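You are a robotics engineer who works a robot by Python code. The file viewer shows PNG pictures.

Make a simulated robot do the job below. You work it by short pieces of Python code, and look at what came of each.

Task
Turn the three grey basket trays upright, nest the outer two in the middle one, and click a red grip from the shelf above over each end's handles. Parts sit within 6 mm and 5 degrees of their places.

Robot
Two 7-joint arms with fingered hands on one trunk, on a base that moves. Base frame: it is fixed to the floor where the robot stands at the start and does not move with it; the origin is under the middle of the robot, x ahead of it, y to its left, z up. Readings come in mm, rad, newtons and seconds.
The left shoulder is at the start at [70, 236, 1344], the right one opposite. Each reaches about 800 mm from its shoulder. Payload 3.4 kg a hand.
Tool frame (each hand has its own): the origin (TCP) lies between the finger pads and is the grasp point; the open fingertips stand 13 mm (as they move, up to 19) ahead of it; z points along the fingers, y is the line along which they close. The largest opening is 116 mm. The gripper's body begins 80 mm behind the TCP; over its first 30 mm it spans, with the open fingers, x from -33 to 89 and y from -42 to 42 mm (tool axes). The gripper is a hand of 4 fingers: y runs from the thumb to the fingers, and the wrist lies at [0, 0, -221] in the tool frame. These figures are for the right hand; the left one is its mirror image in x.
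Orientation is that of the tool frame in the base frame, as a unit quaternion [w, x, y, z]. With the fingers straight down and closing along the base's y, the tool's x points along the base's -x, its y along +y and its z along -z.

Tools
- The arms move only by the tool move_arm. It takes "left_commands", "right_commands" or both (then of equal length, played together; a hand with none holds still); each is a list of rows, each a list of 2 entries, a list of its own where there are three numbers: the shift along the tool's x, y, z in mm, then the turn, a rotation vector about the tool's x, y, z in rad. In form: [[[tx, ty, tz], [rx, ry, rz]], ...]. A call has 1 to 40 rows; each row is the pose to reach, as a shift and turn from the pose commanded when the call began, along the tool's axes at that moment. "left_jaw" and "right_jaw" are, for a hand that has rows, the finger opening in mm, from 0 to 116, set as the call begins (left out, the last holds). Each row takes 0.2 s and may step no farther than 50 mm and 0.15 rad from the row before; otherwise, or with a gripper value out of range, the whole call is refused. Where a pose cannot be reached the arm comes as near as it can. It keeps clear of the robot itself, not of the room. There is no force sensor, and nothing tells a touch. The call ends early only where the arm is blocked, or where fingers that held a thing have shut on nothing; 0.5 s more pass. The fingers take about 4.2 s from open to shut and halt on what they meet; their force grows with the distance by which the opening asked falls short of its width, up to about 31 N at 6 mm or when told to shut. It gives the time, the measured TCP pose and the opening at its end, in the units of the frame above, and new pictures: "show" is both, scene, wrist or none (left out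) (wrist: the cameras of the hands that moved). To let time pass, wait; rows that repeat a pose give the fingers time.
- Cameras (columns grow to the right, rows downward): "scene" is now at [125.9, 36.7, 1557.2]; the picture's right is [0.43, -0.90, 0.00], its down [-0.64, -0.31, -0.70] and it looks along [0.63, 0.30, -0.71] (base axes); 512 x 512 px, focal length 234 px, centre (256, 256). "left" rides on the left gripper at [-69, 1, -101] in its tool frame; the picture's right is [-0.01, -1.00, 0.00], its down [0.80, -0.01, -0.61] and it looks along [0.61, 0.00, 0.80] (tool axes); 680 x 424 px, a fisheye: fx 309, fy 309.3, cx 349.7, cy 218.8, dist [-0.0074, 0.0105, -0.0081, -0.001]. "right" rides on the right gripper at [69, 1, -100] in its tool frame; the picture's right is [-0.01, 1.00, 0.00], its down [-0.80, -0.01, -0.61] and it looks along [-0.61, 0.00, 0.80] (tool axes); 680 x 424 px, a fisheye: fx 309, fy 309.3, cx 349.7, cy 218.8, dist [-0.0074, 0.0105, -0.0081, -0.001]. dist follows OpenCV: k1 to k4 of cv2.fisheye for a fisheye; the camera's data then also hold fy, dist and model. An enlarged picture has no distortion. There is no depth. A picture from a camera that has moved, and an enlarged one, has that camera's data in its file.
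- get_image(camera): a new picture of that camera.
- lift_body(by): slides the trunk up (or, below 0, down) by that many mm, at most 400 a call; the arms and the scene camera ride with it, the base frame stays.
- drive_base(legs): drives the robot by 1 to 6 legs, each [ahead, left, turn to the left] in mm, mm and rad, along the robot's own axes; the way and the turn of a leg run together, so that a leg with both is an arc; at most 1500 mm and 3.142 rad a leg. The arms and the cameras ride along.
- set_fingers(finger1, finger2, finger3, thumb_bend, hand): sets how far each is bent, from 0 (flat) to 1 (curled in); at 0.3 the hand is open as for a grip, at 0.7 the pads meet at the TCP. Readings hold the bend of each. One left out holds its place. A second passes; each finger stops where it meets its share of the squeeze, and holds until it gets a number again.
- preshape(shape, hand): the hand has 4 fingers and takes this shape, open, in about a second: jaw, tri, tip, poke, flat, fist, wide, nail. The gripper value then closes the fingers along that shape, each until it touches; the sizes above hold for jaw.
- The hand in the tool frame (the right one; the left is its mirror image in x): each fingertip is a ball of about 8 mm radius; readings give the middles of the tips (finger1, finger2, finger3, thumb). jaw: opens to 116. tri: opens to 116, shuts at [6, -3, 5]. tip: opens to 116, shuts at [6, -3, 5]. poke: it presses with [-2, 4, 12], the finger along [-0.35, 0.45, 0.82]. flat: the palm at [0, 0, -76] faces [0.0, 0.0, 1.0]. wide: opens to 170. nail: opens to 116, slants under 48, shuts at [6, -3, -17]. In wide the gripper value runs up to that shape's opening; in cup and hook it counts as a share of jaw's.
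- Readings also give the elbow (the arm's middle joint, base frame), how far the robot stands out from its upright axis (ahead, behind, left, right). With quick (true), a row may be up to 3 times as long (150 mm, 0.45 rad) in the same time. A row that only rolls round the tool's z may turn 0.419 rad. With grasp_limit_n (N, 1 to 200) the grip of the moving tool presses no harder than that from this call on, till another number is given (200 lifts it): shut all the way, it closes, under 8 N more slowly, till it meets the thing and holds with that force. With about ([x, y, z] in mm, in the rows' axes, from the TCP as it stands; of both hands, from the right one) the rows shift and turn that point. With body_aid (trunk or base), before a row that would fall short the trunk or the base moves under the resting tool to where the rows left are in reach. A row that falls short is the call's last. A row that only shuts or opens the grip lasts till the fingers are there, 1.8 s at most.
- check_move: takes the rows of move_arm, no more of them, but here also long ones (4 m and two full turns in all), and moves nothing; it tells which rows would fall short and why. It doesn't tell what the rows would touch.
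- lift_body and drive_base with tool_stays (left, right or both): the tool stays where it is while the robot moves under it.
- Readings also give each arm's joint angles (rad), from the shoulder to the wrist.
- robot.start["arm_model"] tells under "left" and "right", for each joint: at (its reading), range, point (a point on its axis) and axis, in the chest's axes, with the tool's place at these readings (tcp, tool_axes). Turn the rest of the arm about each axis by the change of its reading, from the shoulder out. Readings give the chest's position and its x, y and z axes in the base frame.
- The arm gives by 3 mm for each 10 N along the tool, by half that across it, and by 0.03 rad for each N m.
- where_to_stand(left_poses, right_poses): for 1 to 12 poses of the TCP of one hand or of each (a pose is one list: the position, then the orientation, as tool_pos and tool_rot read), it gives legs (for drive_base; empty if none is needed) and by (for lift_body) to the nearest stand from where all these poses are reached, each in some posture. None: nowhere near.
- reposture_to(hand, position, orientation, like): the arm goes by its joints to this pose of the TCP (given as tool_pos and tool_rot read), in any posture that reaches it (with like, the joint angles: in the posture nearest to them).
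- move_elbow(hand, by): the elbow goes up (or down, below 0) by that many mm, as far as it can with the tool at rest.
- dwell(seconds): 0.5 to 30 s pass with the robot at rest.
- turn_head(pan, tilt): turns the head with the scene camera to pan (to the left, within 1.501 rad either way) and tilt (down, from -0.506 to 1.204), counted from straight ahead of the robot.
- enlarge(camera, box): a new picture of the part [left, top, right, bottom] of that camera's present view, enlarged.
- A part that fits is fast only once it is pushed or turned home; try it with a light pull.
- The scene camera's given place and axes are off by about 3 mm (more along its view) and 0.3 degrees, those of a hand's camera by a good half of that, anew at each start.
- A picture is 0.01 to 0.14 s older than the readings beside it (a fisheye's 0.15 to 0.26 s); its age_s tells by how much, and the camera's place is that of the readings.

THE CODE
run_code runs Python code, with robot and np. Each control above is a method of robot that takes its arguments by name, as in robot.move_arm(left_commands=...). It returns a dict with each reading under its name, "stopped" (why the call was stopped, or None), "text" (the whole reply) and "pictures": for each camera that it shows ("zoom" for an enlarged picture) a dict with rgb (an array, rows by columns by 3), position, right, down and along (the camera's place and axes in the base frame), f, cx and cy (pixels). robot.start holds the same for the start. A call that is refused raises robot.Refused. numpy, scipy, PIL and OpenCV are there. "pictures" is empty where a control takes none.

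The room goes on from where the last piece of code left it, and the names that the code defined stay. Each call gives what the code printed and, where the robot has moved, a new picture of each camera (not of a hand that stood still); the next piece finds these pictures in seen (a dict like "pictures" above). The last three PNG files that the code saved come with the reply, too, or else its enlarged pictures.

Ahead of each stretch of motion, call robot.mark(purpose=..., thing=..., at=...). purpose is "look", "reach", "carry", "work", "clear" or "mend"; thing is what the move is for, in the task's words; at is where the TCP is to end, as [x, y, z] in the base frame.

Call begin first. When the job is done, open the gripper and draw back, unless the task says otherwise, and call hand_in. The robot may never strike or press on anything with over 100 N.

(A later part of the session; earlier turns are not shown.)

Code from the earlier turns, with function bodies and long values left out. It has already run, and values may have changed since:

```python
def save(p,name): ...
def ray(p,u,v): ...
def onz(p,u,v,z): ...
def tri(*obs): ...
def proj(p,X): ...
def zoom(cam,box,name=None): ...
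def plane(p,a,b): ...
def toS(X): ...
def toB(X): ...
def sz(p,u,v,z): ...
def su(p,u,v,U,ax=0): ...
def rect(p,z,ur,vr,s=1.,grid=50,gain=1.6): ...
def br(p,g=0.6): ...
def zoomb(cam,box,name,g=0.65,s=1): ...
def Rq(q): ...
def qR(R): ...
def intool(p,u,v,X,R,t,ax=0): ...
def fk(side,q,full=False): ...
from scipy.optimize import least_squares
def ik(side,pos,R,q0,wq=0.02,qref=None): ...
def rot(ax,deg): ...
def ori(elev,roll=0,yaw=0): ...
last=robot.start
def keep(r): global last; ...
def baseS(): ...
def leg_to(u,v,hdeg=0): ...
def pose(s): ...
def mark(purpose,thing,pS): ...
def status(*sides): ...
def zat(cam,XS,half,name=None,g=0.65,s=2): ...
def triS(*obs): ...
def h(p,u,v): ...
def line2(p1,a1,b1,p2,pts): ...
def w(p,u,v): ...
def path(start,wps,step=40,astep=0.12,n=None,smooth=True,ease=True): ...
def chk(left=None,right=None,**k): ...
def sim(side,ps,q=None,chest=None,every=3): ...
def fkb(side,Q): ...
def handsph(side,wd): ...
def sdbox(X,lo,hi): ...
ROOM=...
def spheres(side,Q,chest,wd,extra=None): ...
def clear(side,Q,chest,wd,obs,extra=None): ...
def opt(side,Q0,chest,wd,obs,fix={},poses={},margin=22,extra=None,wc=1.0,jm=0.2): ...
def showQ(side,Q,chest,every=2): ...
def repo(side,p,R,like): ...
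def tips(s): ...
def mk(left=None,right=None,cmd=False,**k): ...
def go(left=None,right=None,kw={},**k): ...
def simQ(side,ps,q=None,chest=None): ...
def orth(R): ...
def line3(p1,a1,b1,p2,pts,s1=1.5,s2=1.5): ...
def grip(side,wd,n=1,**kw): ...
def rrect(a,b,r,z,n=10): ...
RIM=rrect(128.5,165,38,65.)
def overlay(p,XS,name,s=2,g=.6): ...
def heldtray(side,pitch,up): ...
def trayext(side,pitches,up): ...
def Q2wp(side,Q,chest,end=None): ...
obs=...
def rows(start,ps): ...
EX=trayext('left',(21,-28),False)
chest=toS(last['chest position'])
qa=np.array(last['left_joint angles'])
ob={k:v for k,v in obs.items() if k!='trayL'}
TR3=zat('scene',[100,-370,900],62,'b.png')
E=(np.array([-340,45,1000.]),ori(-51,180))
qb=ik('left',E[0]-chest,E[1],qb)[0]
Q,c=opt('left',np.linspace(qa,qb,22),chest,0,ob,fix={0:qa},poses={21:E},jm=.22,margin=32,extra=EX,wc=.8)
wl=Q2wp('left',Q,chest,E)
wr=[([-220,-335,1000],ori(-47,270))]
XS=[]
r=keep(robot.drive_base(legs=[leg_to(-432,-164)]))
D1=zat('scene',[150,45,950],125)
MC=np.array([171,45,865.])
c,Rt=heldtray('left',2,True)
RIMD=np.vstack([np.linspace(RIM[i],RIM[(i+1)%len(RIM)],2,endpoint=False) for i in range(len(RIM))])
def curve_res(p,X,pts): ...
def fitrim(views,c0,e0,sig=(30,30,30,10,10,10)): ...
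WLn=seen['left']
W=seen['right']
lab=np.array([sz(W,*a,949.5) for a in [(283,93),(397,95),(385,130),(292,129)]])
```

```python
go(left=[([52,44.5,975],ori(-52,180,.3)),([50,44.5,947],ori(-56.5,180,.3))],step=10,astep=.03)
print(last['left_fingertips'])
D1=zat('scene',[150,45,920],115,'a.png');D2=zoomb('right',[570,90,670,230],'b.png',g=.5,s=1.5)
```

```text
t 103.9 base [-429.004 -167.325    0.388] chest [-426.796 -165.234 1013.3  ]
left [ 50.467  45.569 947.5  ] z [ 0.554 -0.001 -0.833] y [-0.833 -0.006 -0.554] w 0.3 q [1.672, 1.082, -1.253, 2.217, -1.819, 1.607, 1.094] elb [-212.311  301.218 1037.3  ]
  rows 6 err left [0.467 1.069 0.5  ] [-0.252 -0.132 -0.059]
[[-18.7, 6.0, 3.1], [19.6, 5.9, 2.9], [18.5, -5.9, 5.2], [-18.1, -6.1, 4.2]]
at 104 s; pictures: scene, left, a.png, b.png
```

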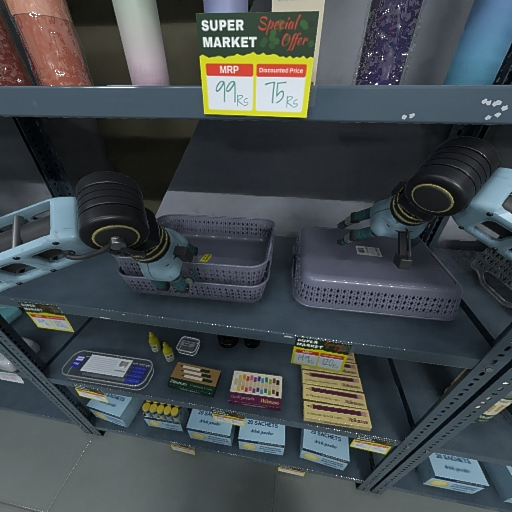

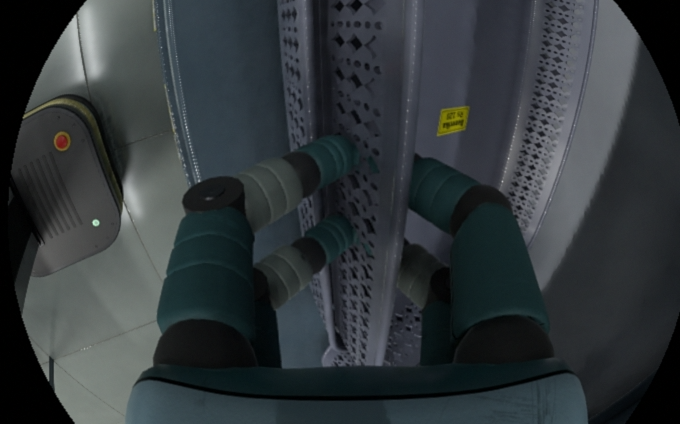

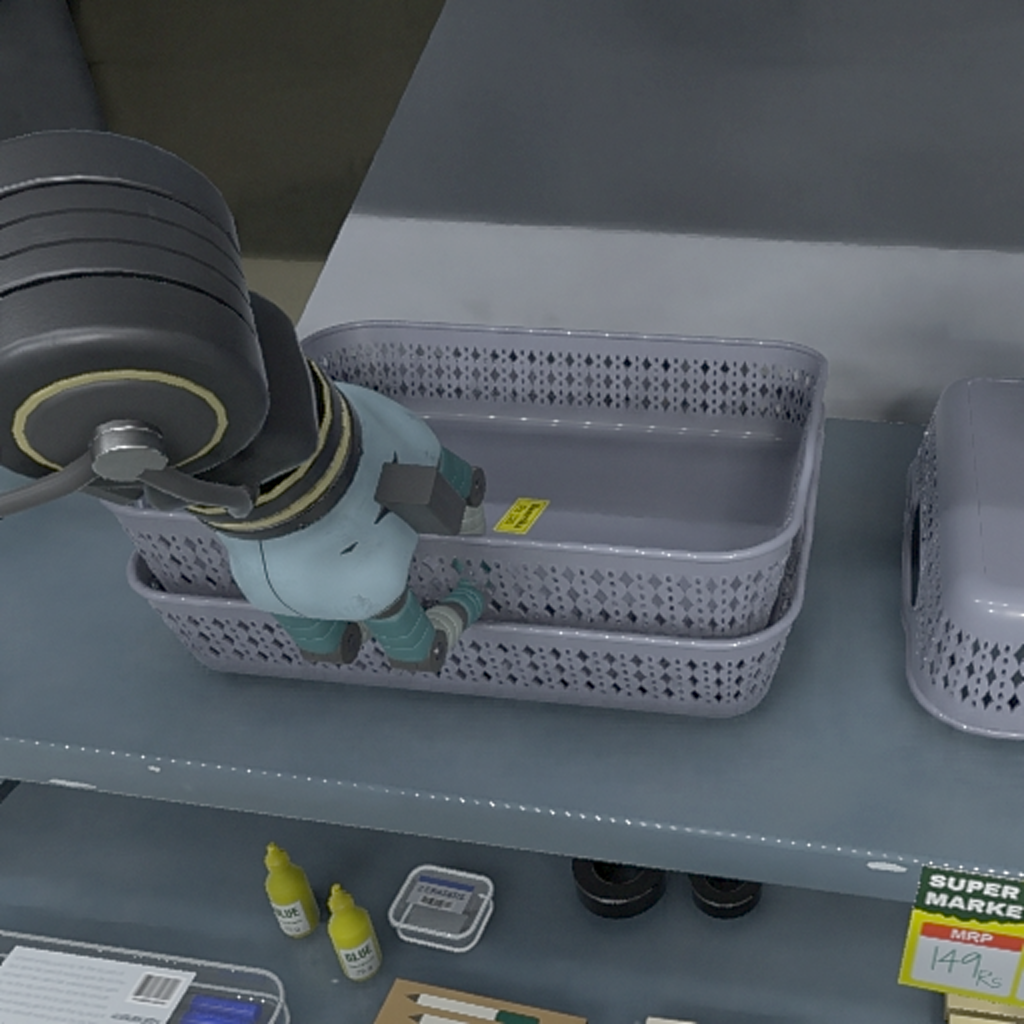

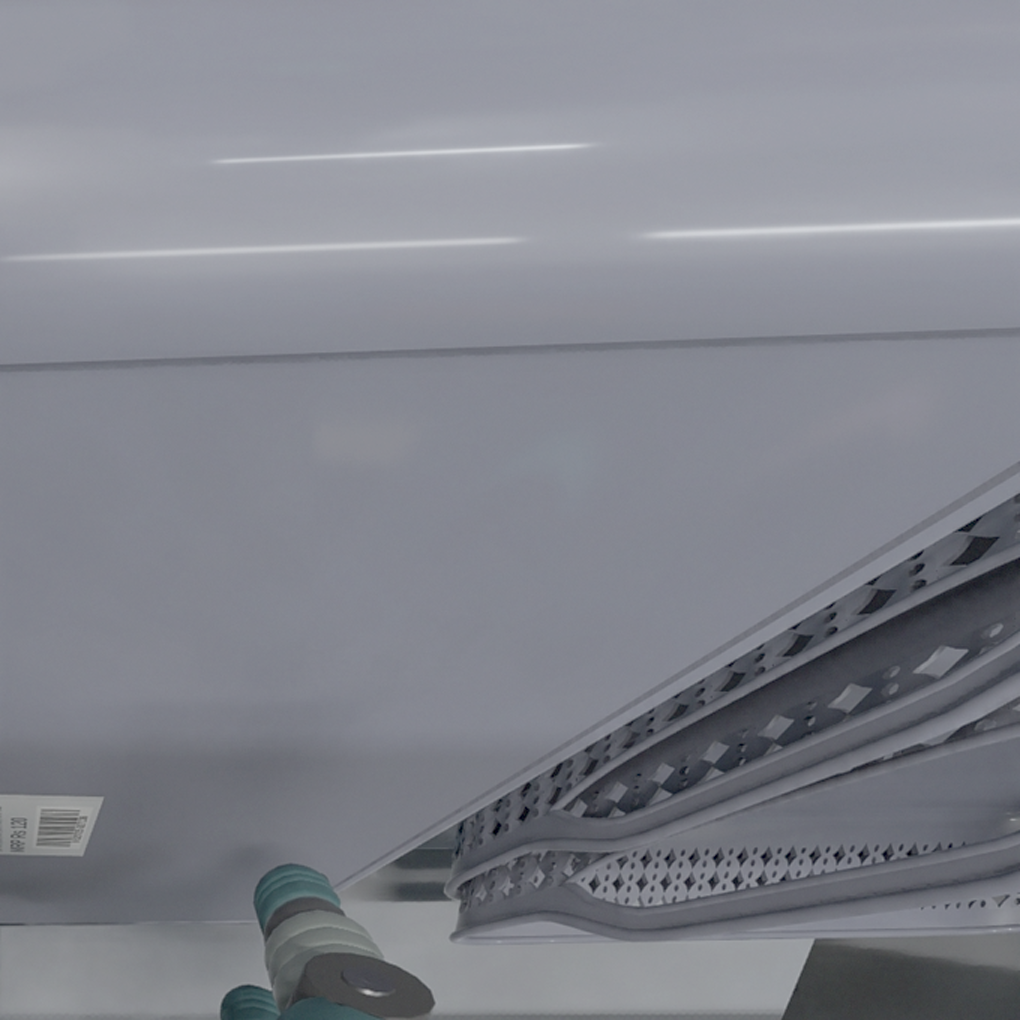

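```python
go(left=[([49.5,45,945.5],ori(-60,180,.3))],n=3)
mark('clear','left grey basket tray',[35,45,995])
go(left=[([48,45,952],ori(-61,180,.3))],n=4,kw=dict(left_jaw=22))
print(last['left_fingertips'])
D1=zat('scene',[150,45,920],115,'a.png');D2=zoomb('right',[560,80,640,200],'b.png',g=.5,s=1.5)
```

```text
t 104.8 base [-429.004 -167.325    0.388] chest [-426.828 -165.328 1013.4  ]
left [ 48.439  45.215 948.2  ] z [ 0.502  0.003 -0.865] y [-0.865 -0.008 -0.502] w 0.1 q [1.679, 1.051, -1.251, 2.164, -1.768, 1.646, 1.075] elb [-202.297  297.741 1039.2  ]
  rows 3 err left [-1.061  0.215  2.7  ] [-0.054 -0.119  0.191]
t 106.5 base [-429.004 -167.325    0.388] chest [-426.541 -165.111 1013.6  ]
left [ 48.143  44.365 948.7  ] z [ 0.48   0.004 -0.877] y [-0.877 -0.001 -0.48 ] w 25.4 q [1.686, 1.037, -1.246, 2.143, -1.744, 1.665, 1.061] elb [-204.156  295.74  1043.1  ]
  rows 4 err left [ 0.143 -0.635 -3.3  ] [ 0.194  0.317 -0.159]
[[-18.4, 24.9, 5.4], [18.6, 23.9, 5.3], [18.8, -19.0, 4.0], [-18.5, -19.4, 4.3]]
at 106 s; pictures: scene, left, a.png, b.png
```

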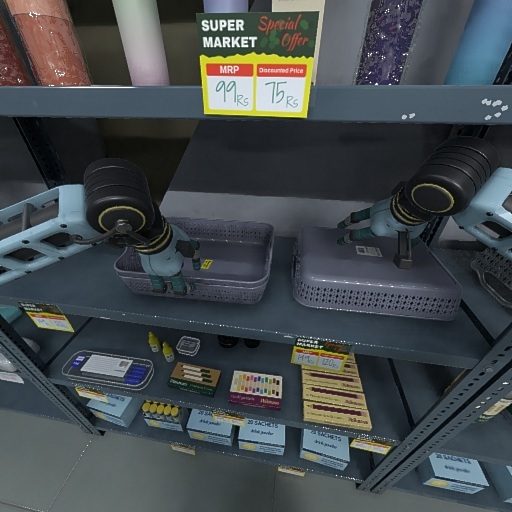

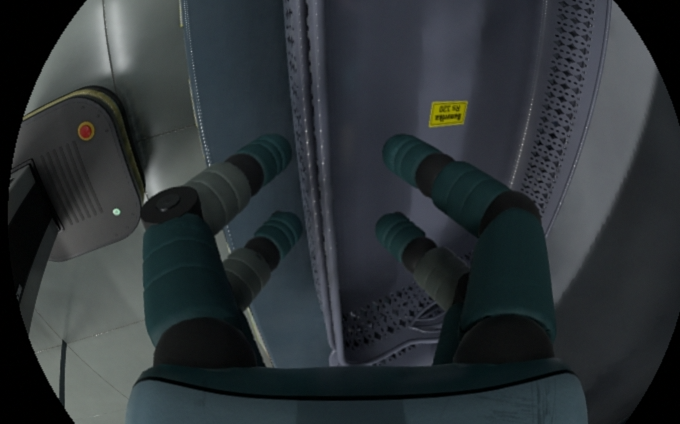

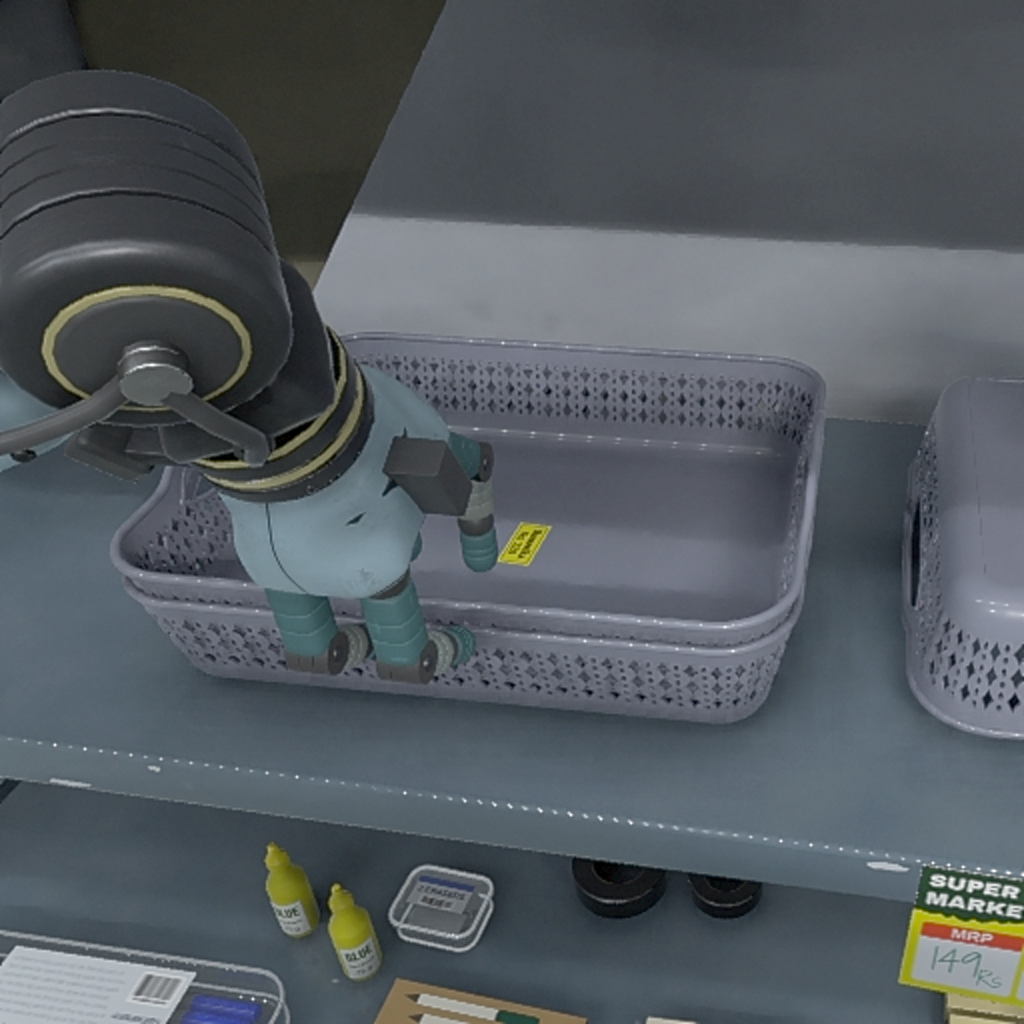

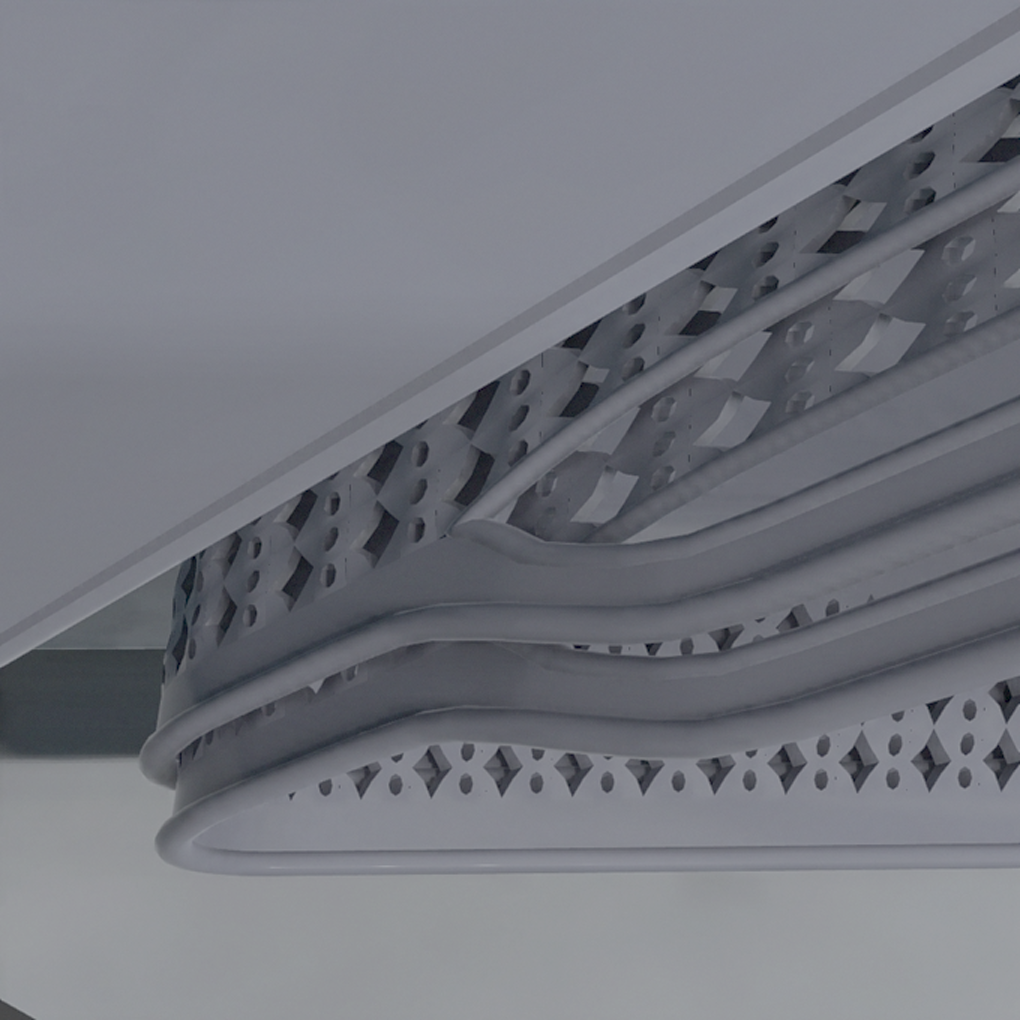

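```python
print('near',su(*h(D1,560,616),41),su(*h(D1,560,637),41))
print('far',su(*w(D2,300,650),-117,1),su(*w(D2,300,763),-117,1),'handle',su(*w(D2,850,560),-121,1),su(*w(D2,850,705),-121,1))
wl=[([42,46,985],ori(-57,180)),([30,55,1005],ori(-52,180))]
wr=[([300,-335,990],ori(-45,270,1)),([336,-336,980],ori(-45,270,1))]
r=chk(left=wl,right=wr,step=24)
assert 'every row is in reach' in r['text']
mark('reach','right grey basket tray',[336,-336,955])
go(left=wl,right=wr,step=24);print(tips('right'))
D1=zat('scene',[150,45,920],115,'a.png')
D2=zoomb('right',[140,30,560,230],'b.png',g=.5,s=1.5)
```

```text
near [ 41.    -17.585 946.468] [ 41.    -16.298 934.09 ]
far [ 247.931 -117.     930.158] [ 250.842 -117.     947.271] handle [ 188.836 -121.     949.379] [ 191.455 -121.     964.826]
[8, 8] every row is in reach
left fingertips at the last pose, as now bent (base frame): [[429.0, 228.0, 987.0], [443.0, 192.0, 988.0], [474.0, 203.0, 1015.0], [461.0, 239.0, 1015.0]]
right fingertips at the last pose, as now bent (base frame): [[837.0, 6.0, 962.0], [862.0, 15.0, 989.0], [908.0, -109.0, 989.0], [883.0, -118.0, 963.0]]
STOPPED stopped in row 6 (right hand): the arm was blocked; the commanded pose is now the measured one
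t 108.0 base [-429.226 -167.354    0.388] chest [-430.635 -166.23  1013.6  ]
left [ 41.605  45.047 976.5  ] z [ 0.527  0.002 -0.85 ] y [-0.85  -0.    -0.527] w 23.4 q [1.721, 1.038, -1.206, 2.15, -1.731, 1.691, 1.061] elb [-204.16   295.424 1046.3  ]
right [ 239.107 -334.865  997.8  ] z [ 0.69   0.01  -0.723] y [-0.013  1.     0.002] w 115.9 q [1.642, 0.593, -1.223, 1.438, 1.028, -1.426, -0.794] elb [-118.979 -532.007 1038.8  ]
  rows 8 err left [ 11.605  -9.953 -28.5  ] [0.097 6.182 0.1  ]
  rows 8 err right [-96.893   1.135  17.8  ] [ 0.077  1.338 -0.251]
[[ 228.242 -268.873  981.454]
 [ 254.88  -268.67  1007.568]
 [ 257.453 -399.849 1007.89 ]
 [ 229.479 -400.469  981.878]]
at 108 s; pictures: scene, right, left, a.png, b.png
```

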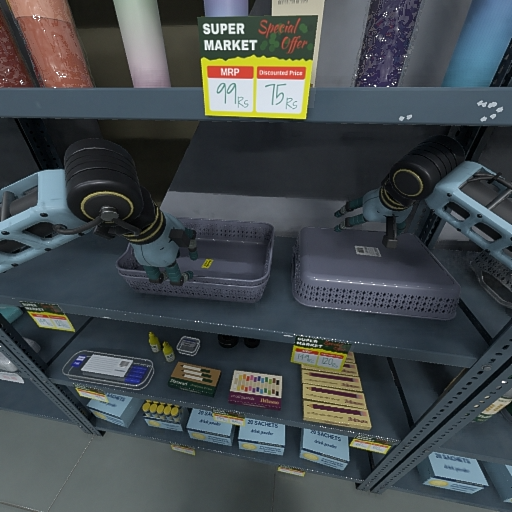

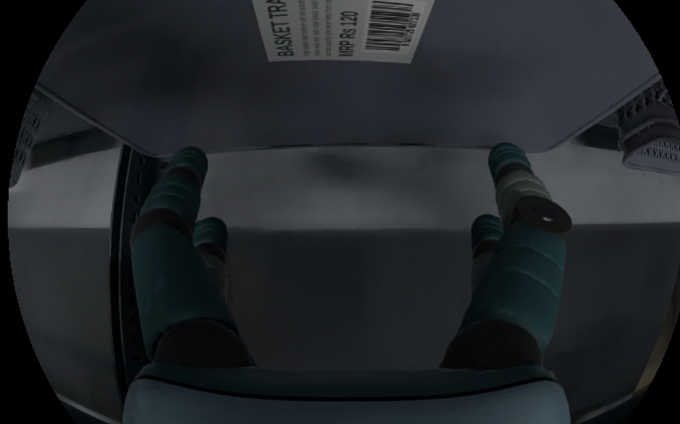

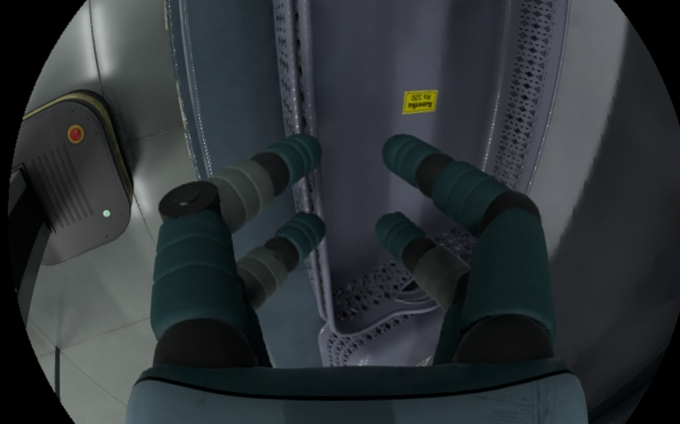

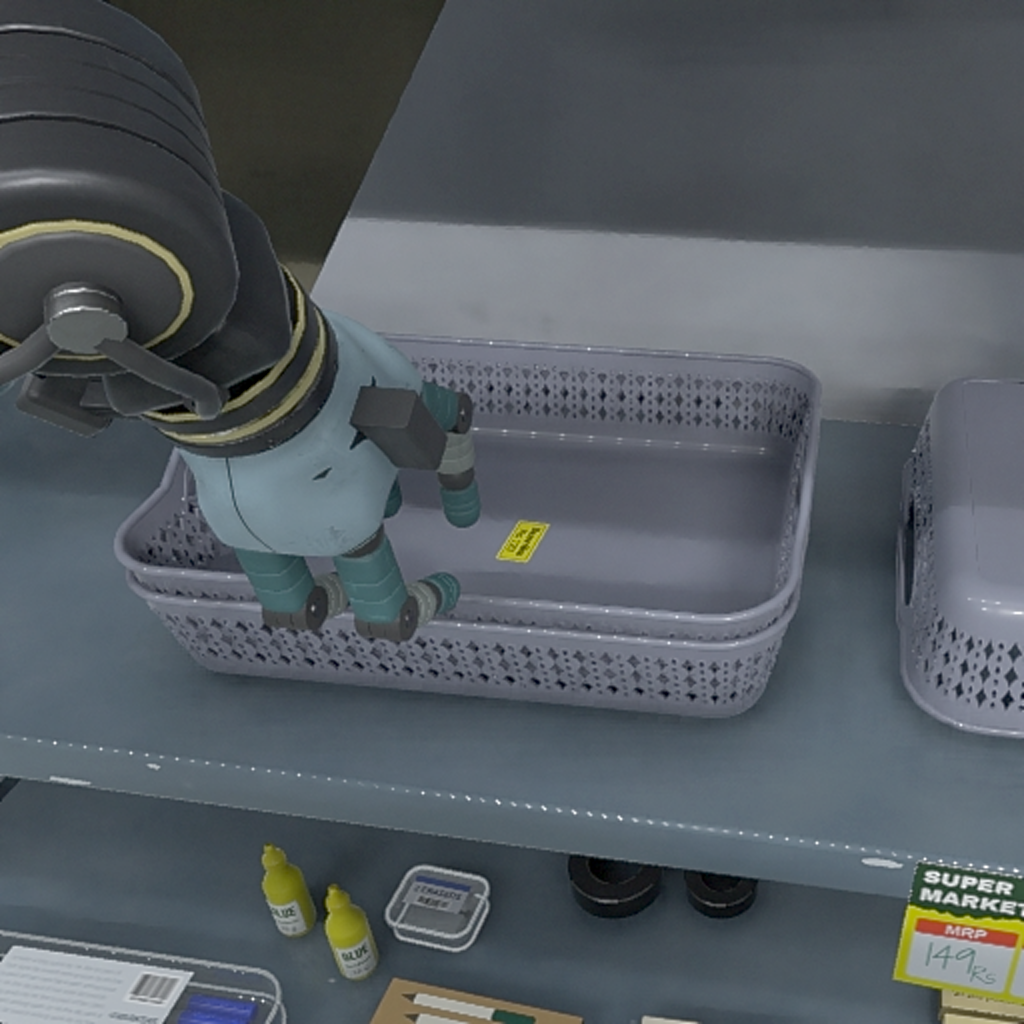

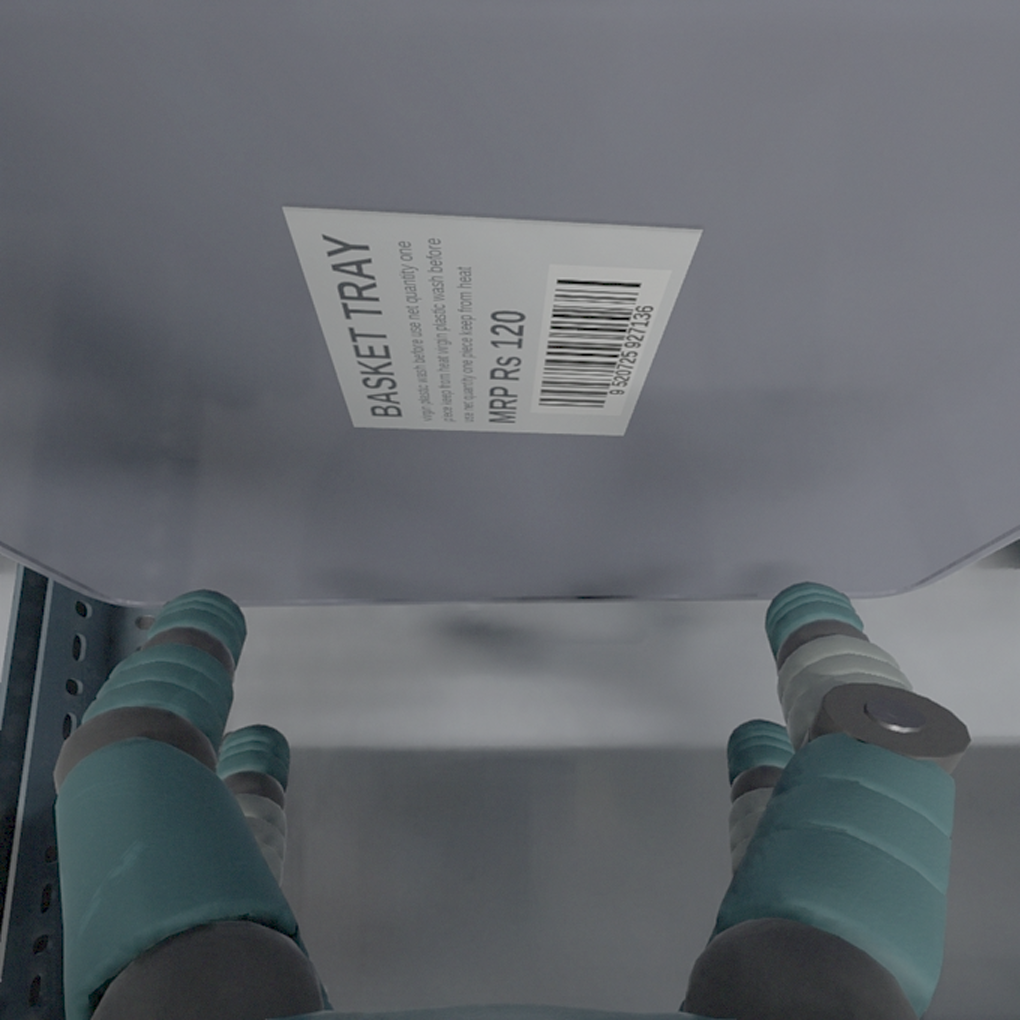

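```python
print(last['text'])
ROOM['postR']=([-5,-590,0],[45,-496,2000]);obs.update(ROOM)
chest=toS(last['chest position'])
a,ps=mk(right=wr,step=15);Q=np.vstack([last['right_joint angles'],simQ('right',ps['right'])])
def foreclear(side,Q,chest,box):
    p,R,P=fkb(side,Q);out=[]
    for i in range(len(Q)):
        d=P[i,5]-P[i,4];X=P[i,4]+np.linspace(-.45,1,30)[:,None]*d+chest
        out.append(round(float(sdbox(X,*box).min())))
    return out
print(foreclear('right',Q,chest,ROOM['postR']),foreclear('right',Q,chest,ROOM['upper']));showQ('right',Q,chest,1)
D1=zoomb('scene',[352,80,512,290],'a.png',s=2)
```

```text
time: 108.0
left_tool_pos: [465.4, 209.3, 976.5]
left_tool_rot: [-0.224, 0.784, -0.557, 0.158]
left_width: 23.4
left_shape: jaw
left_bend: [0.62, 0.62, 0.63, 0.62]
left_fingertips: [[-18.5, 19.0, 5.2], [19.1, 19.1, 3.9], [18.8, -19.0, 4.0], [-18.5, -19.4, 4.3]]
left_joint angles: [1.721, 1.038, -1.206, 2.15, -1.731, 1.691, 1.061]
left_elbow: [151.1, 365.2, 1046.3]
right_tool_pos: [776.6, -84.8, 997.8]
right_tool_rot: [0.366, -0.16, 0.914, 0.065]
right_width: 115.9
right_shape: jaw
right_bend: [0.3, 0.3, 0.3, 0.3]
right_fingertips: [[18.6, 66.1, 5.0], [-18.7, 66.0, 4.5], [-19.7, -65.2, 4.7], [18.5, -65.5, 4.2]]
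right_joint angles: [1.642, 0.593, -1.223, 1.438, 1.028, -1.426, -0.794]
right_elbow: [503.0, -388.5, 1038.8]
left joints allow a turn about the tool's z of: [4.014, -1.92]
right joints allow a turn about the tool's z of: [4.712, -2.269]
trunk travel left (down, up): [-520.0, 420.0]
robot x, y, heading: [90.3, -145.8, 0.341]
stands out: [698.0, 263.0, 527.0, 441.0]
chest position: [88.6, -145.2, 1013.6]
chest axes: [[0.9432, 0.3322, 0.0007], [-0.3322, 0.9432, -0.0001], [-0.0007, -0.0001, 1.0]]
head pan, tilt: [0.15, 0.602]
stopped in row 6 (right hand): the arm was blocked; the commanded pose is now the measured one
[35, 35, 34, 34, 36, 39, 44, 53, 58] [59, 60, 62, 65, 68, 71, 74, 78, 80]
0 [ 236. -340.  998.] el,yaw -46 0 x [-0.72 -0.01 -0.69] [ 1.64  0.59 -1.22  1.44  1.03 -1.43 -0.79] elb [-123. -534. 1041.]
1 [ 247. -335.  997.] el,yaw -46 1 x [-0.72 -0.01 -0.69] [ 1.65  0.55 -1.23  1.37  1.02 -1.4  -0.82] elb [-117. -524. 1042.]
2 [ 261. -335.  996.] el,yaw -46 1 x [-0.72 -0.01 -0.7 ] [ 1.65  0.52 -1.23  1.29  1.02 -1.37 -0.85] elb [-113. -515. 1043.]
3 [ 275. -335.  994.] el,yaw -46 1 x [-0.71 -0.01 -0.7 ] [ 1.65  0.48 -1.24  1.21  1.01 -1.34 -0.89] elb [-110. -506. 1043.]
4 [ 289. -335.  992.] el,yaw -45 1 x [-0.71 -0.01 -0.7 ] [ 1.65  0.44 -1.24  1.13  1.01 -1.3  -0.93] elb [-106. -496. 1044.]
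5 [ 303. -335.  990.] el,yaw -45 1 x [-0.71 -0.01 -0.71] [ 1.65  0.39 -1.24  1.03  1.01 -1.27 -0.97] elb [-102. -484. 1045.]
6 [ 316. -335.  986.] el,yaw -45 1 x [-0.71 -0.01 -0.71] [ 1.66  0.34 -1.24  0.92  1.01 -1.23 -1.02] elb [ -98. -470. 1047.]
7 [ 329. -336.  982.] el,yaw -45 1 x [-0.71 -0.01 -0.71] [ 1.67  0.28 -1.24  0.8   1.02 -1.19 -1.07] elb [ -95. -453. 1049.]
8 [ 336. -336.  980.] el,yaw -45 1 x [-0.71 -0.01 -0.71] [ 1.67  0.24 -1.24  0.72  1.03 -1.17 -1.11] elb [ -93. -444. 1050.]
at 108 s; pictures: a.png
```

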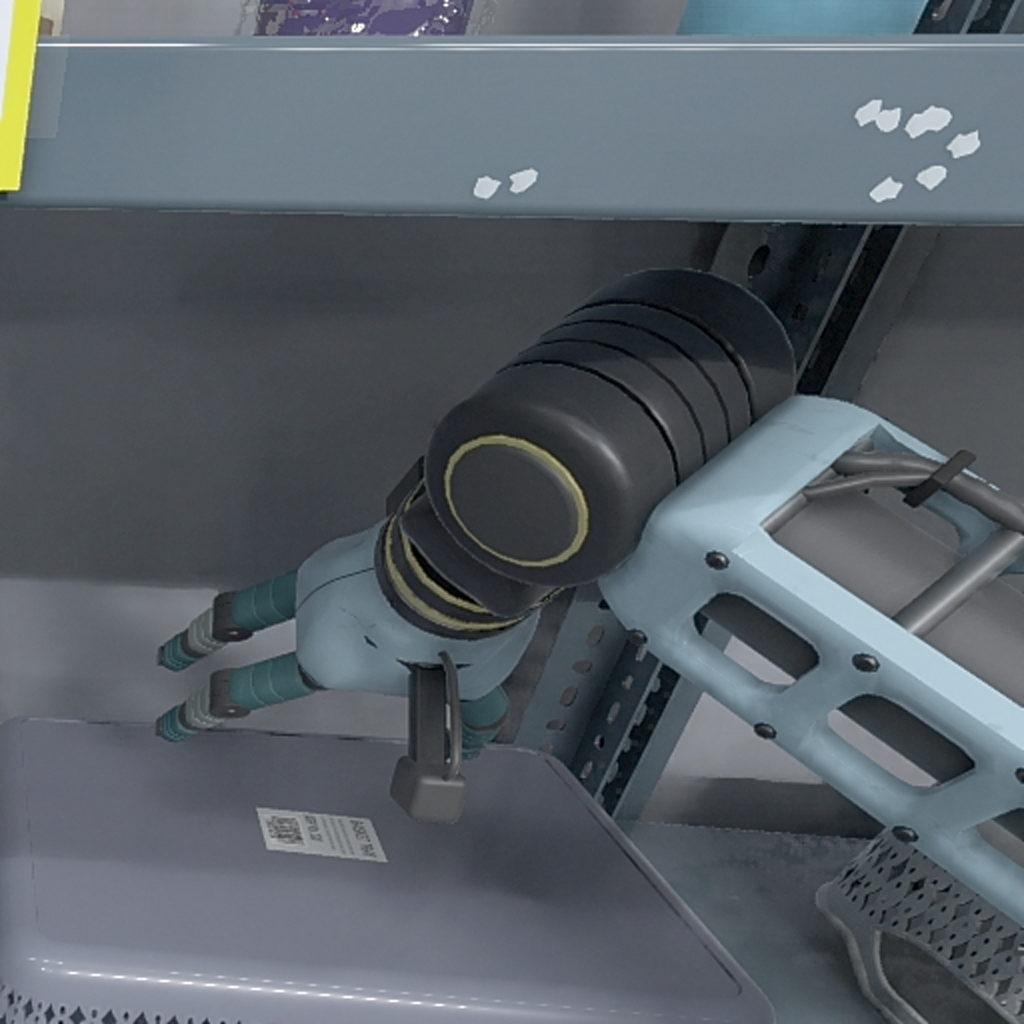

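```python
def elbowQ(side,q,dz):
    p,R,P,A=fk(side,q,True);zt=P[3][2]+dz
    def f(x):
        p2,R2,P2,_=fk(side,x,True);return np.r_[(p2-p)/10,20*(R2-R).ravel(),(P2[3][2]-zt)/30]
    return least_squares(f,q).x
q0=np.array(last['right_joint angles'])
wr=[([285,-318,990],ori(-45,270,1)),([335,-318,980],ori(-45,270,1)),([335,-318,956],ori(-46,270,1)),([260,-305,954],ori(-47,270,0)),([195,-300,954],ori(-48,270,0)),([190,-300,1000],ori(-47,270,0))]
for dz in (0,-40,-80):
    q=elbowQ('right',q0,dz);a,ps=mk(right=wr,step=20);Q=np.vstack([q,simQ('right',ps['right'],q)]);print(dz,q,foreclear('right',Q,chest,ROOM['postR']),Q[-1])
```

```text
0 [ 1.642  0.593 -1.223  1.438  1.028 -1.426 -0.794] [35, 37, 39, 42, 48, 60, 68, 64, 52, 46, 43, 43, 45, 48, 52, 55, 56, 56] [ 1.651  0.578 -1.219  1.614  1.023 -1.546 -0.628]
-40 [ 1.45   0.504 -0.926  1.438  0.824 -1.561 -0.896] [39, 41, 45, 49, 56, 67, 76, 72, 61, 54, 51, 50, 50, 52, 56, 57, 57, 57] [ 1.44   0.48  -0.932  1.614  0.817 -1.696 -0.743]
-80 [ 1.28   0.344 -0.621  1.438  0.563 -1.691 -1.051] [54, 58, 63, 68, 75, 85, 91, 89, 80, 75, 72, 70, 70, 71, 73, 72, 71, 70] [ 1.25   0.304 -0.642  1.614  0.542 -1.839 -0.922]
at 108 s; pictures: none, as the robot has not moved
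```

```python
mark('mend','right grey basket tray',[238,-314,996])
go(left=[([30,52,1005],ori(-52,180))],right=[([238,-314,996],ori(-46,270,1))],step=12)
r=keep(robot.move_elbow(hand='right',by=-85));status('right')
chest=toS(last['chest position'])
wr=[([295,-318,990],ori(-45,270,1)),([335,-319,980],ori(-45,270,1))]
a,ps=mk(right=wr,step=20);Q=simQ('right',ps['right']);fc=foreclear('right',Q,chest,ROOM['postR']);print(fc)
r=chk(right=wr,step=18)
assert 'every row is in reach' in r['text'] and min(fc)>60
mark('reach','right grey basket tray',[335,-319,955])
go(right=wr,step=18);print(tips('right'),foreclear('right',np.array([last['right_joint angles']]),toS(last['chest position']),ROOM['postR']))
D2=zoomb('right',[140,0,560,230],'b.png',g=.5,s=1.5)
```

```text
t 109.4 base [-428.909 -167.358    0.388] chest [-426.701 -165.267 1014.2  ]
left [  31.667   54.532 1003.9  ] z [ 0.613  0.006 -0.79 ] y [-0.79   0.003 -0.613] w 23.4 q [1.758, 1.105, -1.15, 2.239, -1.742, 1.693, 1.075] elb [-220.255  305.776 1051.8  ]
right [ 239.696 -313.051  993.5  ] z [ 0.69   0.008 -0.724] y [-0.012  1.     0.   ] w 115.9 q [1.642, 0.548, -1.23, 1.44, 1.007, -1.44, -0.75] elb [-112.761 -517.758 1040.7  ]
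  rows 4 err left [ 1.667  2.532 -1.1  ] [0.389 0.207 0.077]
  rows 4 err right [ 1.696  0.949 -2.5  ] [-0.006  0.397 -0.313]
t 110.7 base [-429.004 -167.325    0.388] chest [-426.824 -165.012 1013.9  ]
right [ 239.819 -313.306  993.8  ] z [ 0.69   0.011 -0.724] y [-0.018  1.    -0.002] w 115.9 q [1.276, 0.297, -0.625, 1.44, 0.527, -1.703, -1.033] elb [ -95.894 -463.7    956.6  ]
[64, 65, 68, 74, 82, 88]
[7] every row is in reach
right fingertips at the last pose, as now bent (base frame): [[830.0, 20.0, 964.0], [855.0, 29.0, 991.0], [900.0, -95.0, 990.0], [876.0, -104.0, 964.0]]
t 113.3 base [-429.004 -167.325    0.388] chest [-426.603 -164.983 1013.9  ]
right [ 336.333 -318.874  979.9  ] z [ 0.713  0.011 -0.701] y [-0.016  1.    -0.001] w 115.9 q [1.463, 0.126, -0.656, 0.81, 0.494, -1.34, -1.211] elb [ -81.138 -416.636 1006.8  ]
  rows 7 err right [ 1.333  0.126 -0.1  ] [-0.049 -0.517 -0.064]
[[ 325.79  -252.955  963.06 ]
 [ 351.567 -252.607  990.022]
 [ 354.552 -383.775  990.727]
 [ 327.437 -384.545  963.824]] [82]
at 113 s; pictures: scene, right, left, b.png
```

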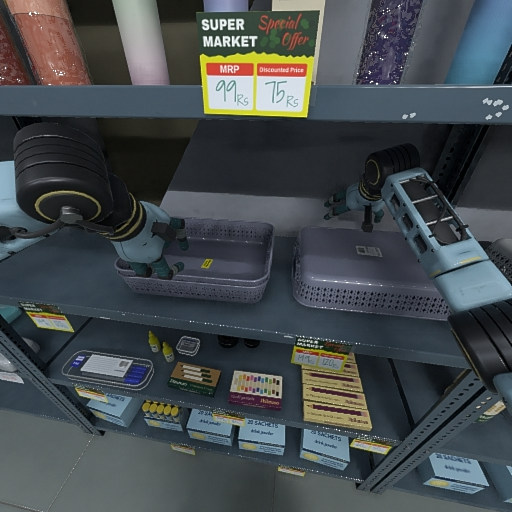

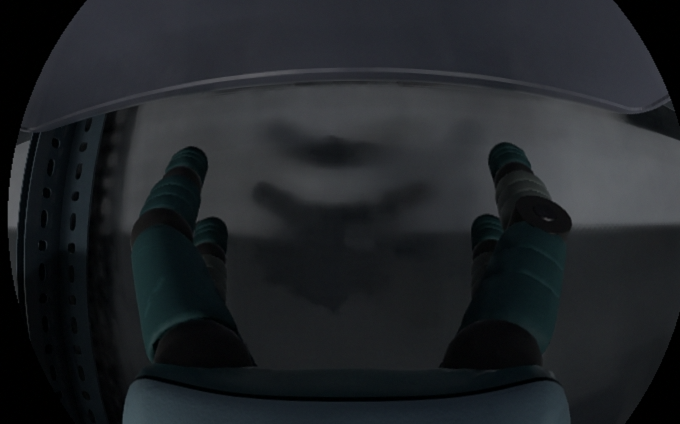

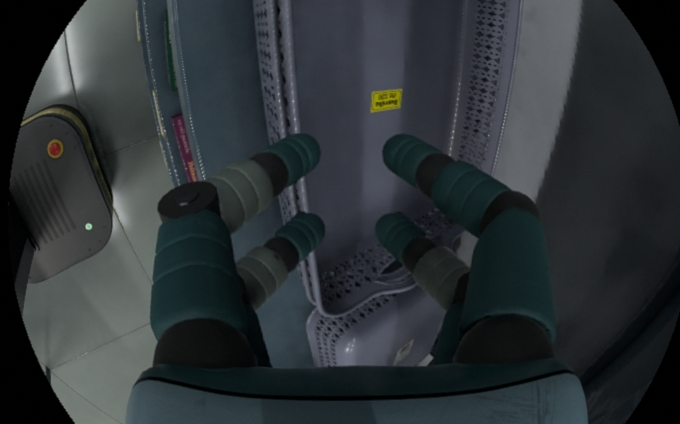

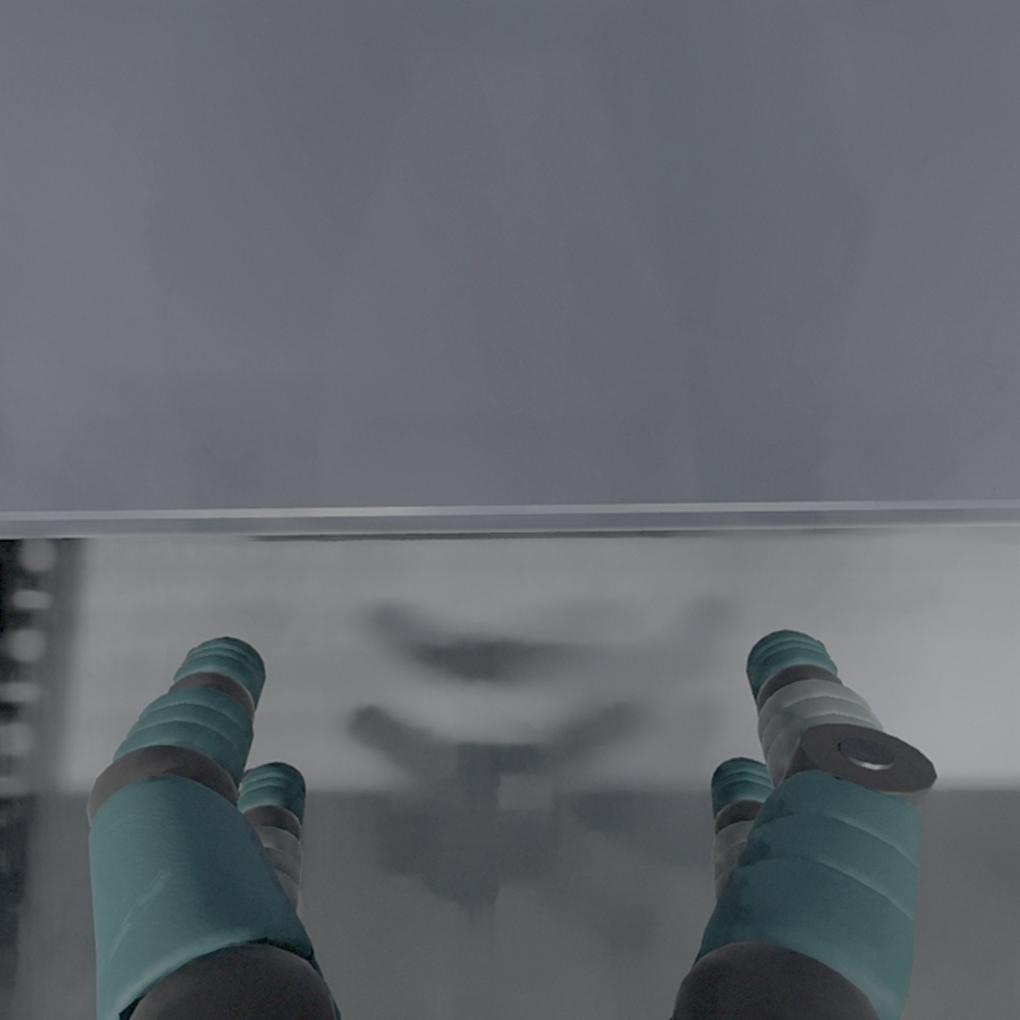

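```python
print([sz(*w(D2,*a),950).round(1) for a in [(5,515),(1015,503)]])
wr=[([337,-308,956],ori(-46,270,1)),([325,-305,954],ori(-46,270,1)),([275,-291,954],ori(-47,270,0)),([193,-286,954],ori(-48,270,0))]
q0=np.array(last['right_joint angles']);chest=toS(last['chest position']);m=[]
for dz in (0,25,50,70):
    q=elbowQ('right',q0,dz);a,ps=mk(right=wr,step=15);Q=simQ('right',ps['right'],q);fc=foreclear('right',Q,chest,ROOM['postR']);m.append(min(fc));print(dz,fc)
r=chk(right=wr,step=15)
assert 'every row is in reach' in r['text'] and min(m)>50
mark('work','right grey basket tray',[193,-286,954])
go(right=wr,step=15)
D1=zat('scene',[30,-318,900],135,'a.png')
```

```text
[array([ 292.8, -403.8,  950. ]), array([ 289.2, -235.1,  950. ])]
0 [89, 93, 89, 84, 82, 80, 78, 76, 75, 75, 75, 76, 77]
25 [69, 73, 66, 60, 56, 54, 52, 51, 50, 51, 52, 54, 55]
50 [62, 65, 59, 53, 49, 47, 46, 46, 46, 48, 50, 53, 55]
70 [62, 66, 60, 54, 51, 50, 50, 50, 51, 53, 55, 59, 61]
[13] every row is in reach
right fingertips at the last pose, as now bent (base frame): [[684.0, 4.0, 939.0], [711.0, 14.0, 964.0], [754.0, -111.0, 964.0], [728.0, -120.0, 939.0]]
Traceback (most recent call last):
  File "code60", line 8, in <module>
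    assert 'every row is in reach' in r['text'] and min(m)>50
           ^^^^^^^^^^^^^^^^^^^^^^^^^^^^^^^^^^^^^^^^^^^^^^^^^^
AssertionError
at 113 s; pictures: scene
```

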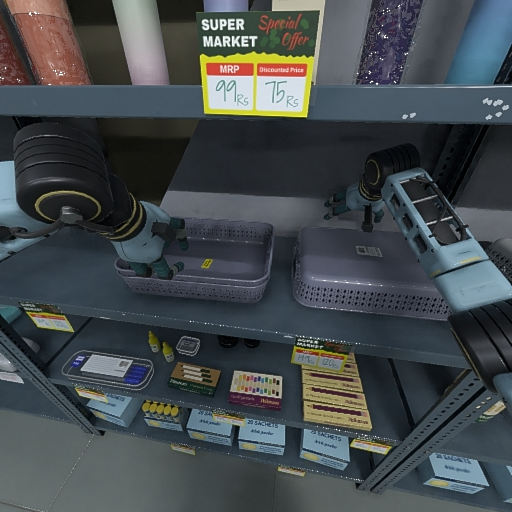

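```python
mark('work','right grey basket tray',[193,-286,954])
go(right=wr[:2]+[([300,-298,954],ori(-46.5,270,.5))],step=15)
w2=[([260,-289,954],ori(-47,270,0)),([193,-286,954],ori(-48,270,0))]
a,ps=mk(right=w2,step=15);Q=simQ('right',ps['right']);fc=foreclear('right',Q,toS(last['chest position']),ROOM['postR']);print(fc)
assert min(fc)>55
go(right=w2,step=15,cmd=True)
D1=zat('scene',[30,-318,900],135,'a.png')
```

```text
t 114.9 base [-429.004 -167.325    0.388] chest [-426.792 -164.918 1013.9  ]
right [ 297.779 -298.817  953.9  ] z [ 0.688  0.002 -0.726] y [-0.008  1.    -0.004] w 115.9 q [1.319, 0.182, -0.674, 1.108, 0.468, -1.484, -1.086] elb [ -90.437 -429.391  967.   ]
  rows 6 err right [-2.221 -0.817 -0.1  ] [-0.255  0.047 -0.036]
[80, 78, 77, 76, 76, 76, 77, 77]
STOPPED stopped in row 9 (right hand): the arm was blocked; the commanded pose is now the measured one
t 118.6 base [-429.037 -167.42     0.388] chest [-428.779 -164.545 1013.6  ]
right [ 208.44  -278.379  965.9  ] z [ 0.686  0.037 -0.726] y [-0.074  0.997 -0.02 ] w 114.9 q [1.18, 0.288, -0.656, 1.599, 0.51, -1.742, -0.979] elb [-102.72 -460.8   932.3 ]
  rows 9 err right [15.44   7.621 11.9  ] [-1.081 -1.453  4.266]
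at 119 s; pictures: scene, right, a.png
```

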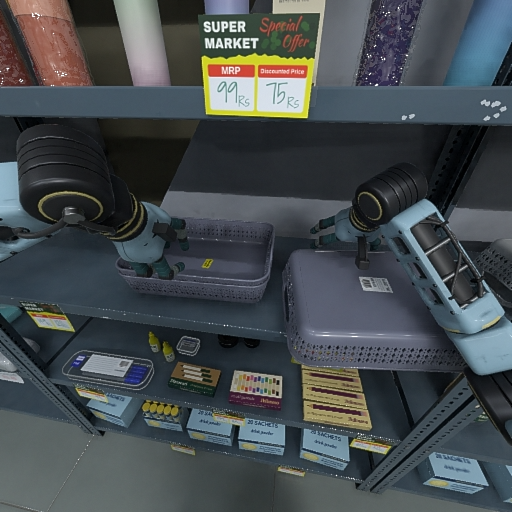

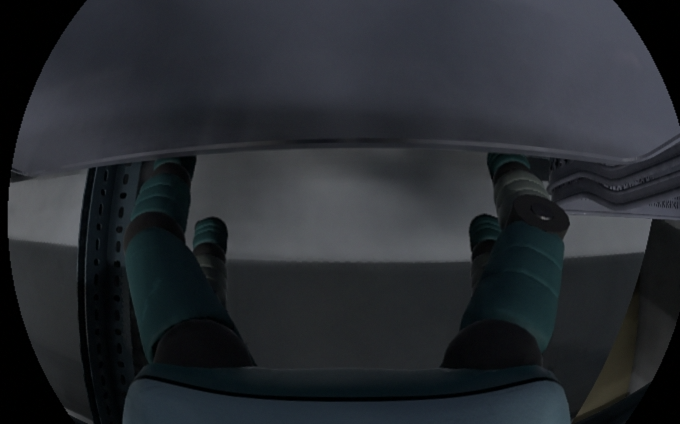

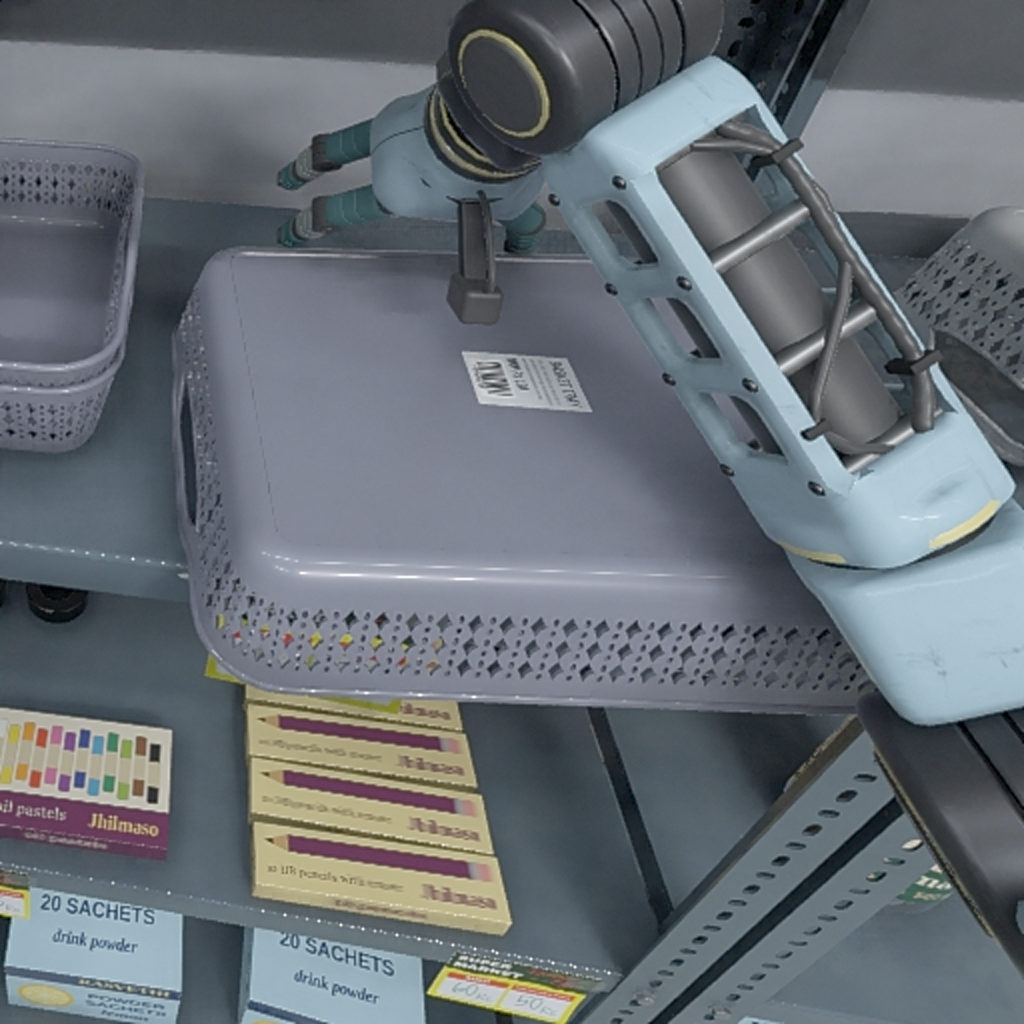

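```python
lab=np.array([sz(*h(D1,*a),949.5) for a in [(461,350),(568,358),(594,413),(477,404)]]);print(lab,lab.mean(0))
print('rim',sz(*h(D1,320,692),884),sz(*h(D1,840,711),884),last['right_fingertips'])
mark('mend','right grey basket tray',[208,-278,1005])
go(right=[([209,-278,1005],ori(-46,270,4))],step=14)
D1=zat('scene',[30,-318,900],135,'a.png')
```

```text
[[  92.397 -294.949  949.5  ]
 [  94.244 -348.06   949.5  ]
 [  53.144 -348.058  949.5  ]
 [  50.981 -294.28   949.5  ]] [  72.691 -321.337  949.5  ]
rim [ -68.876 -221.893  884.   ] [ -43.718 -435.599  884.   ] [[18.6, 66.1, 5.0], [-18.8, 64.9, 4.7], [-19.7, -65.2, 4.7], [23.3, -70.0, 1.5]]
t 120.6 base [-429.004 -167.325    0.388] chest [-426.841 -163.842 1012.8  ]
right [ 209.794 -276.309 1005.5  ] z [ 0.69   0.039 -0.722] y [-0.045  0.999  0.011] w 115.3 q [1.276, 0.248, -0.63, 1.536, 0.525, -1.791, -0.969] elb [ -91.61  -449.838  956.5  ]
  rows 4 err right [0.794 1.691 0.5  ] [ 0.586  0.294 -1.425]
at 121 s; pictures: scene, right, a.png
```

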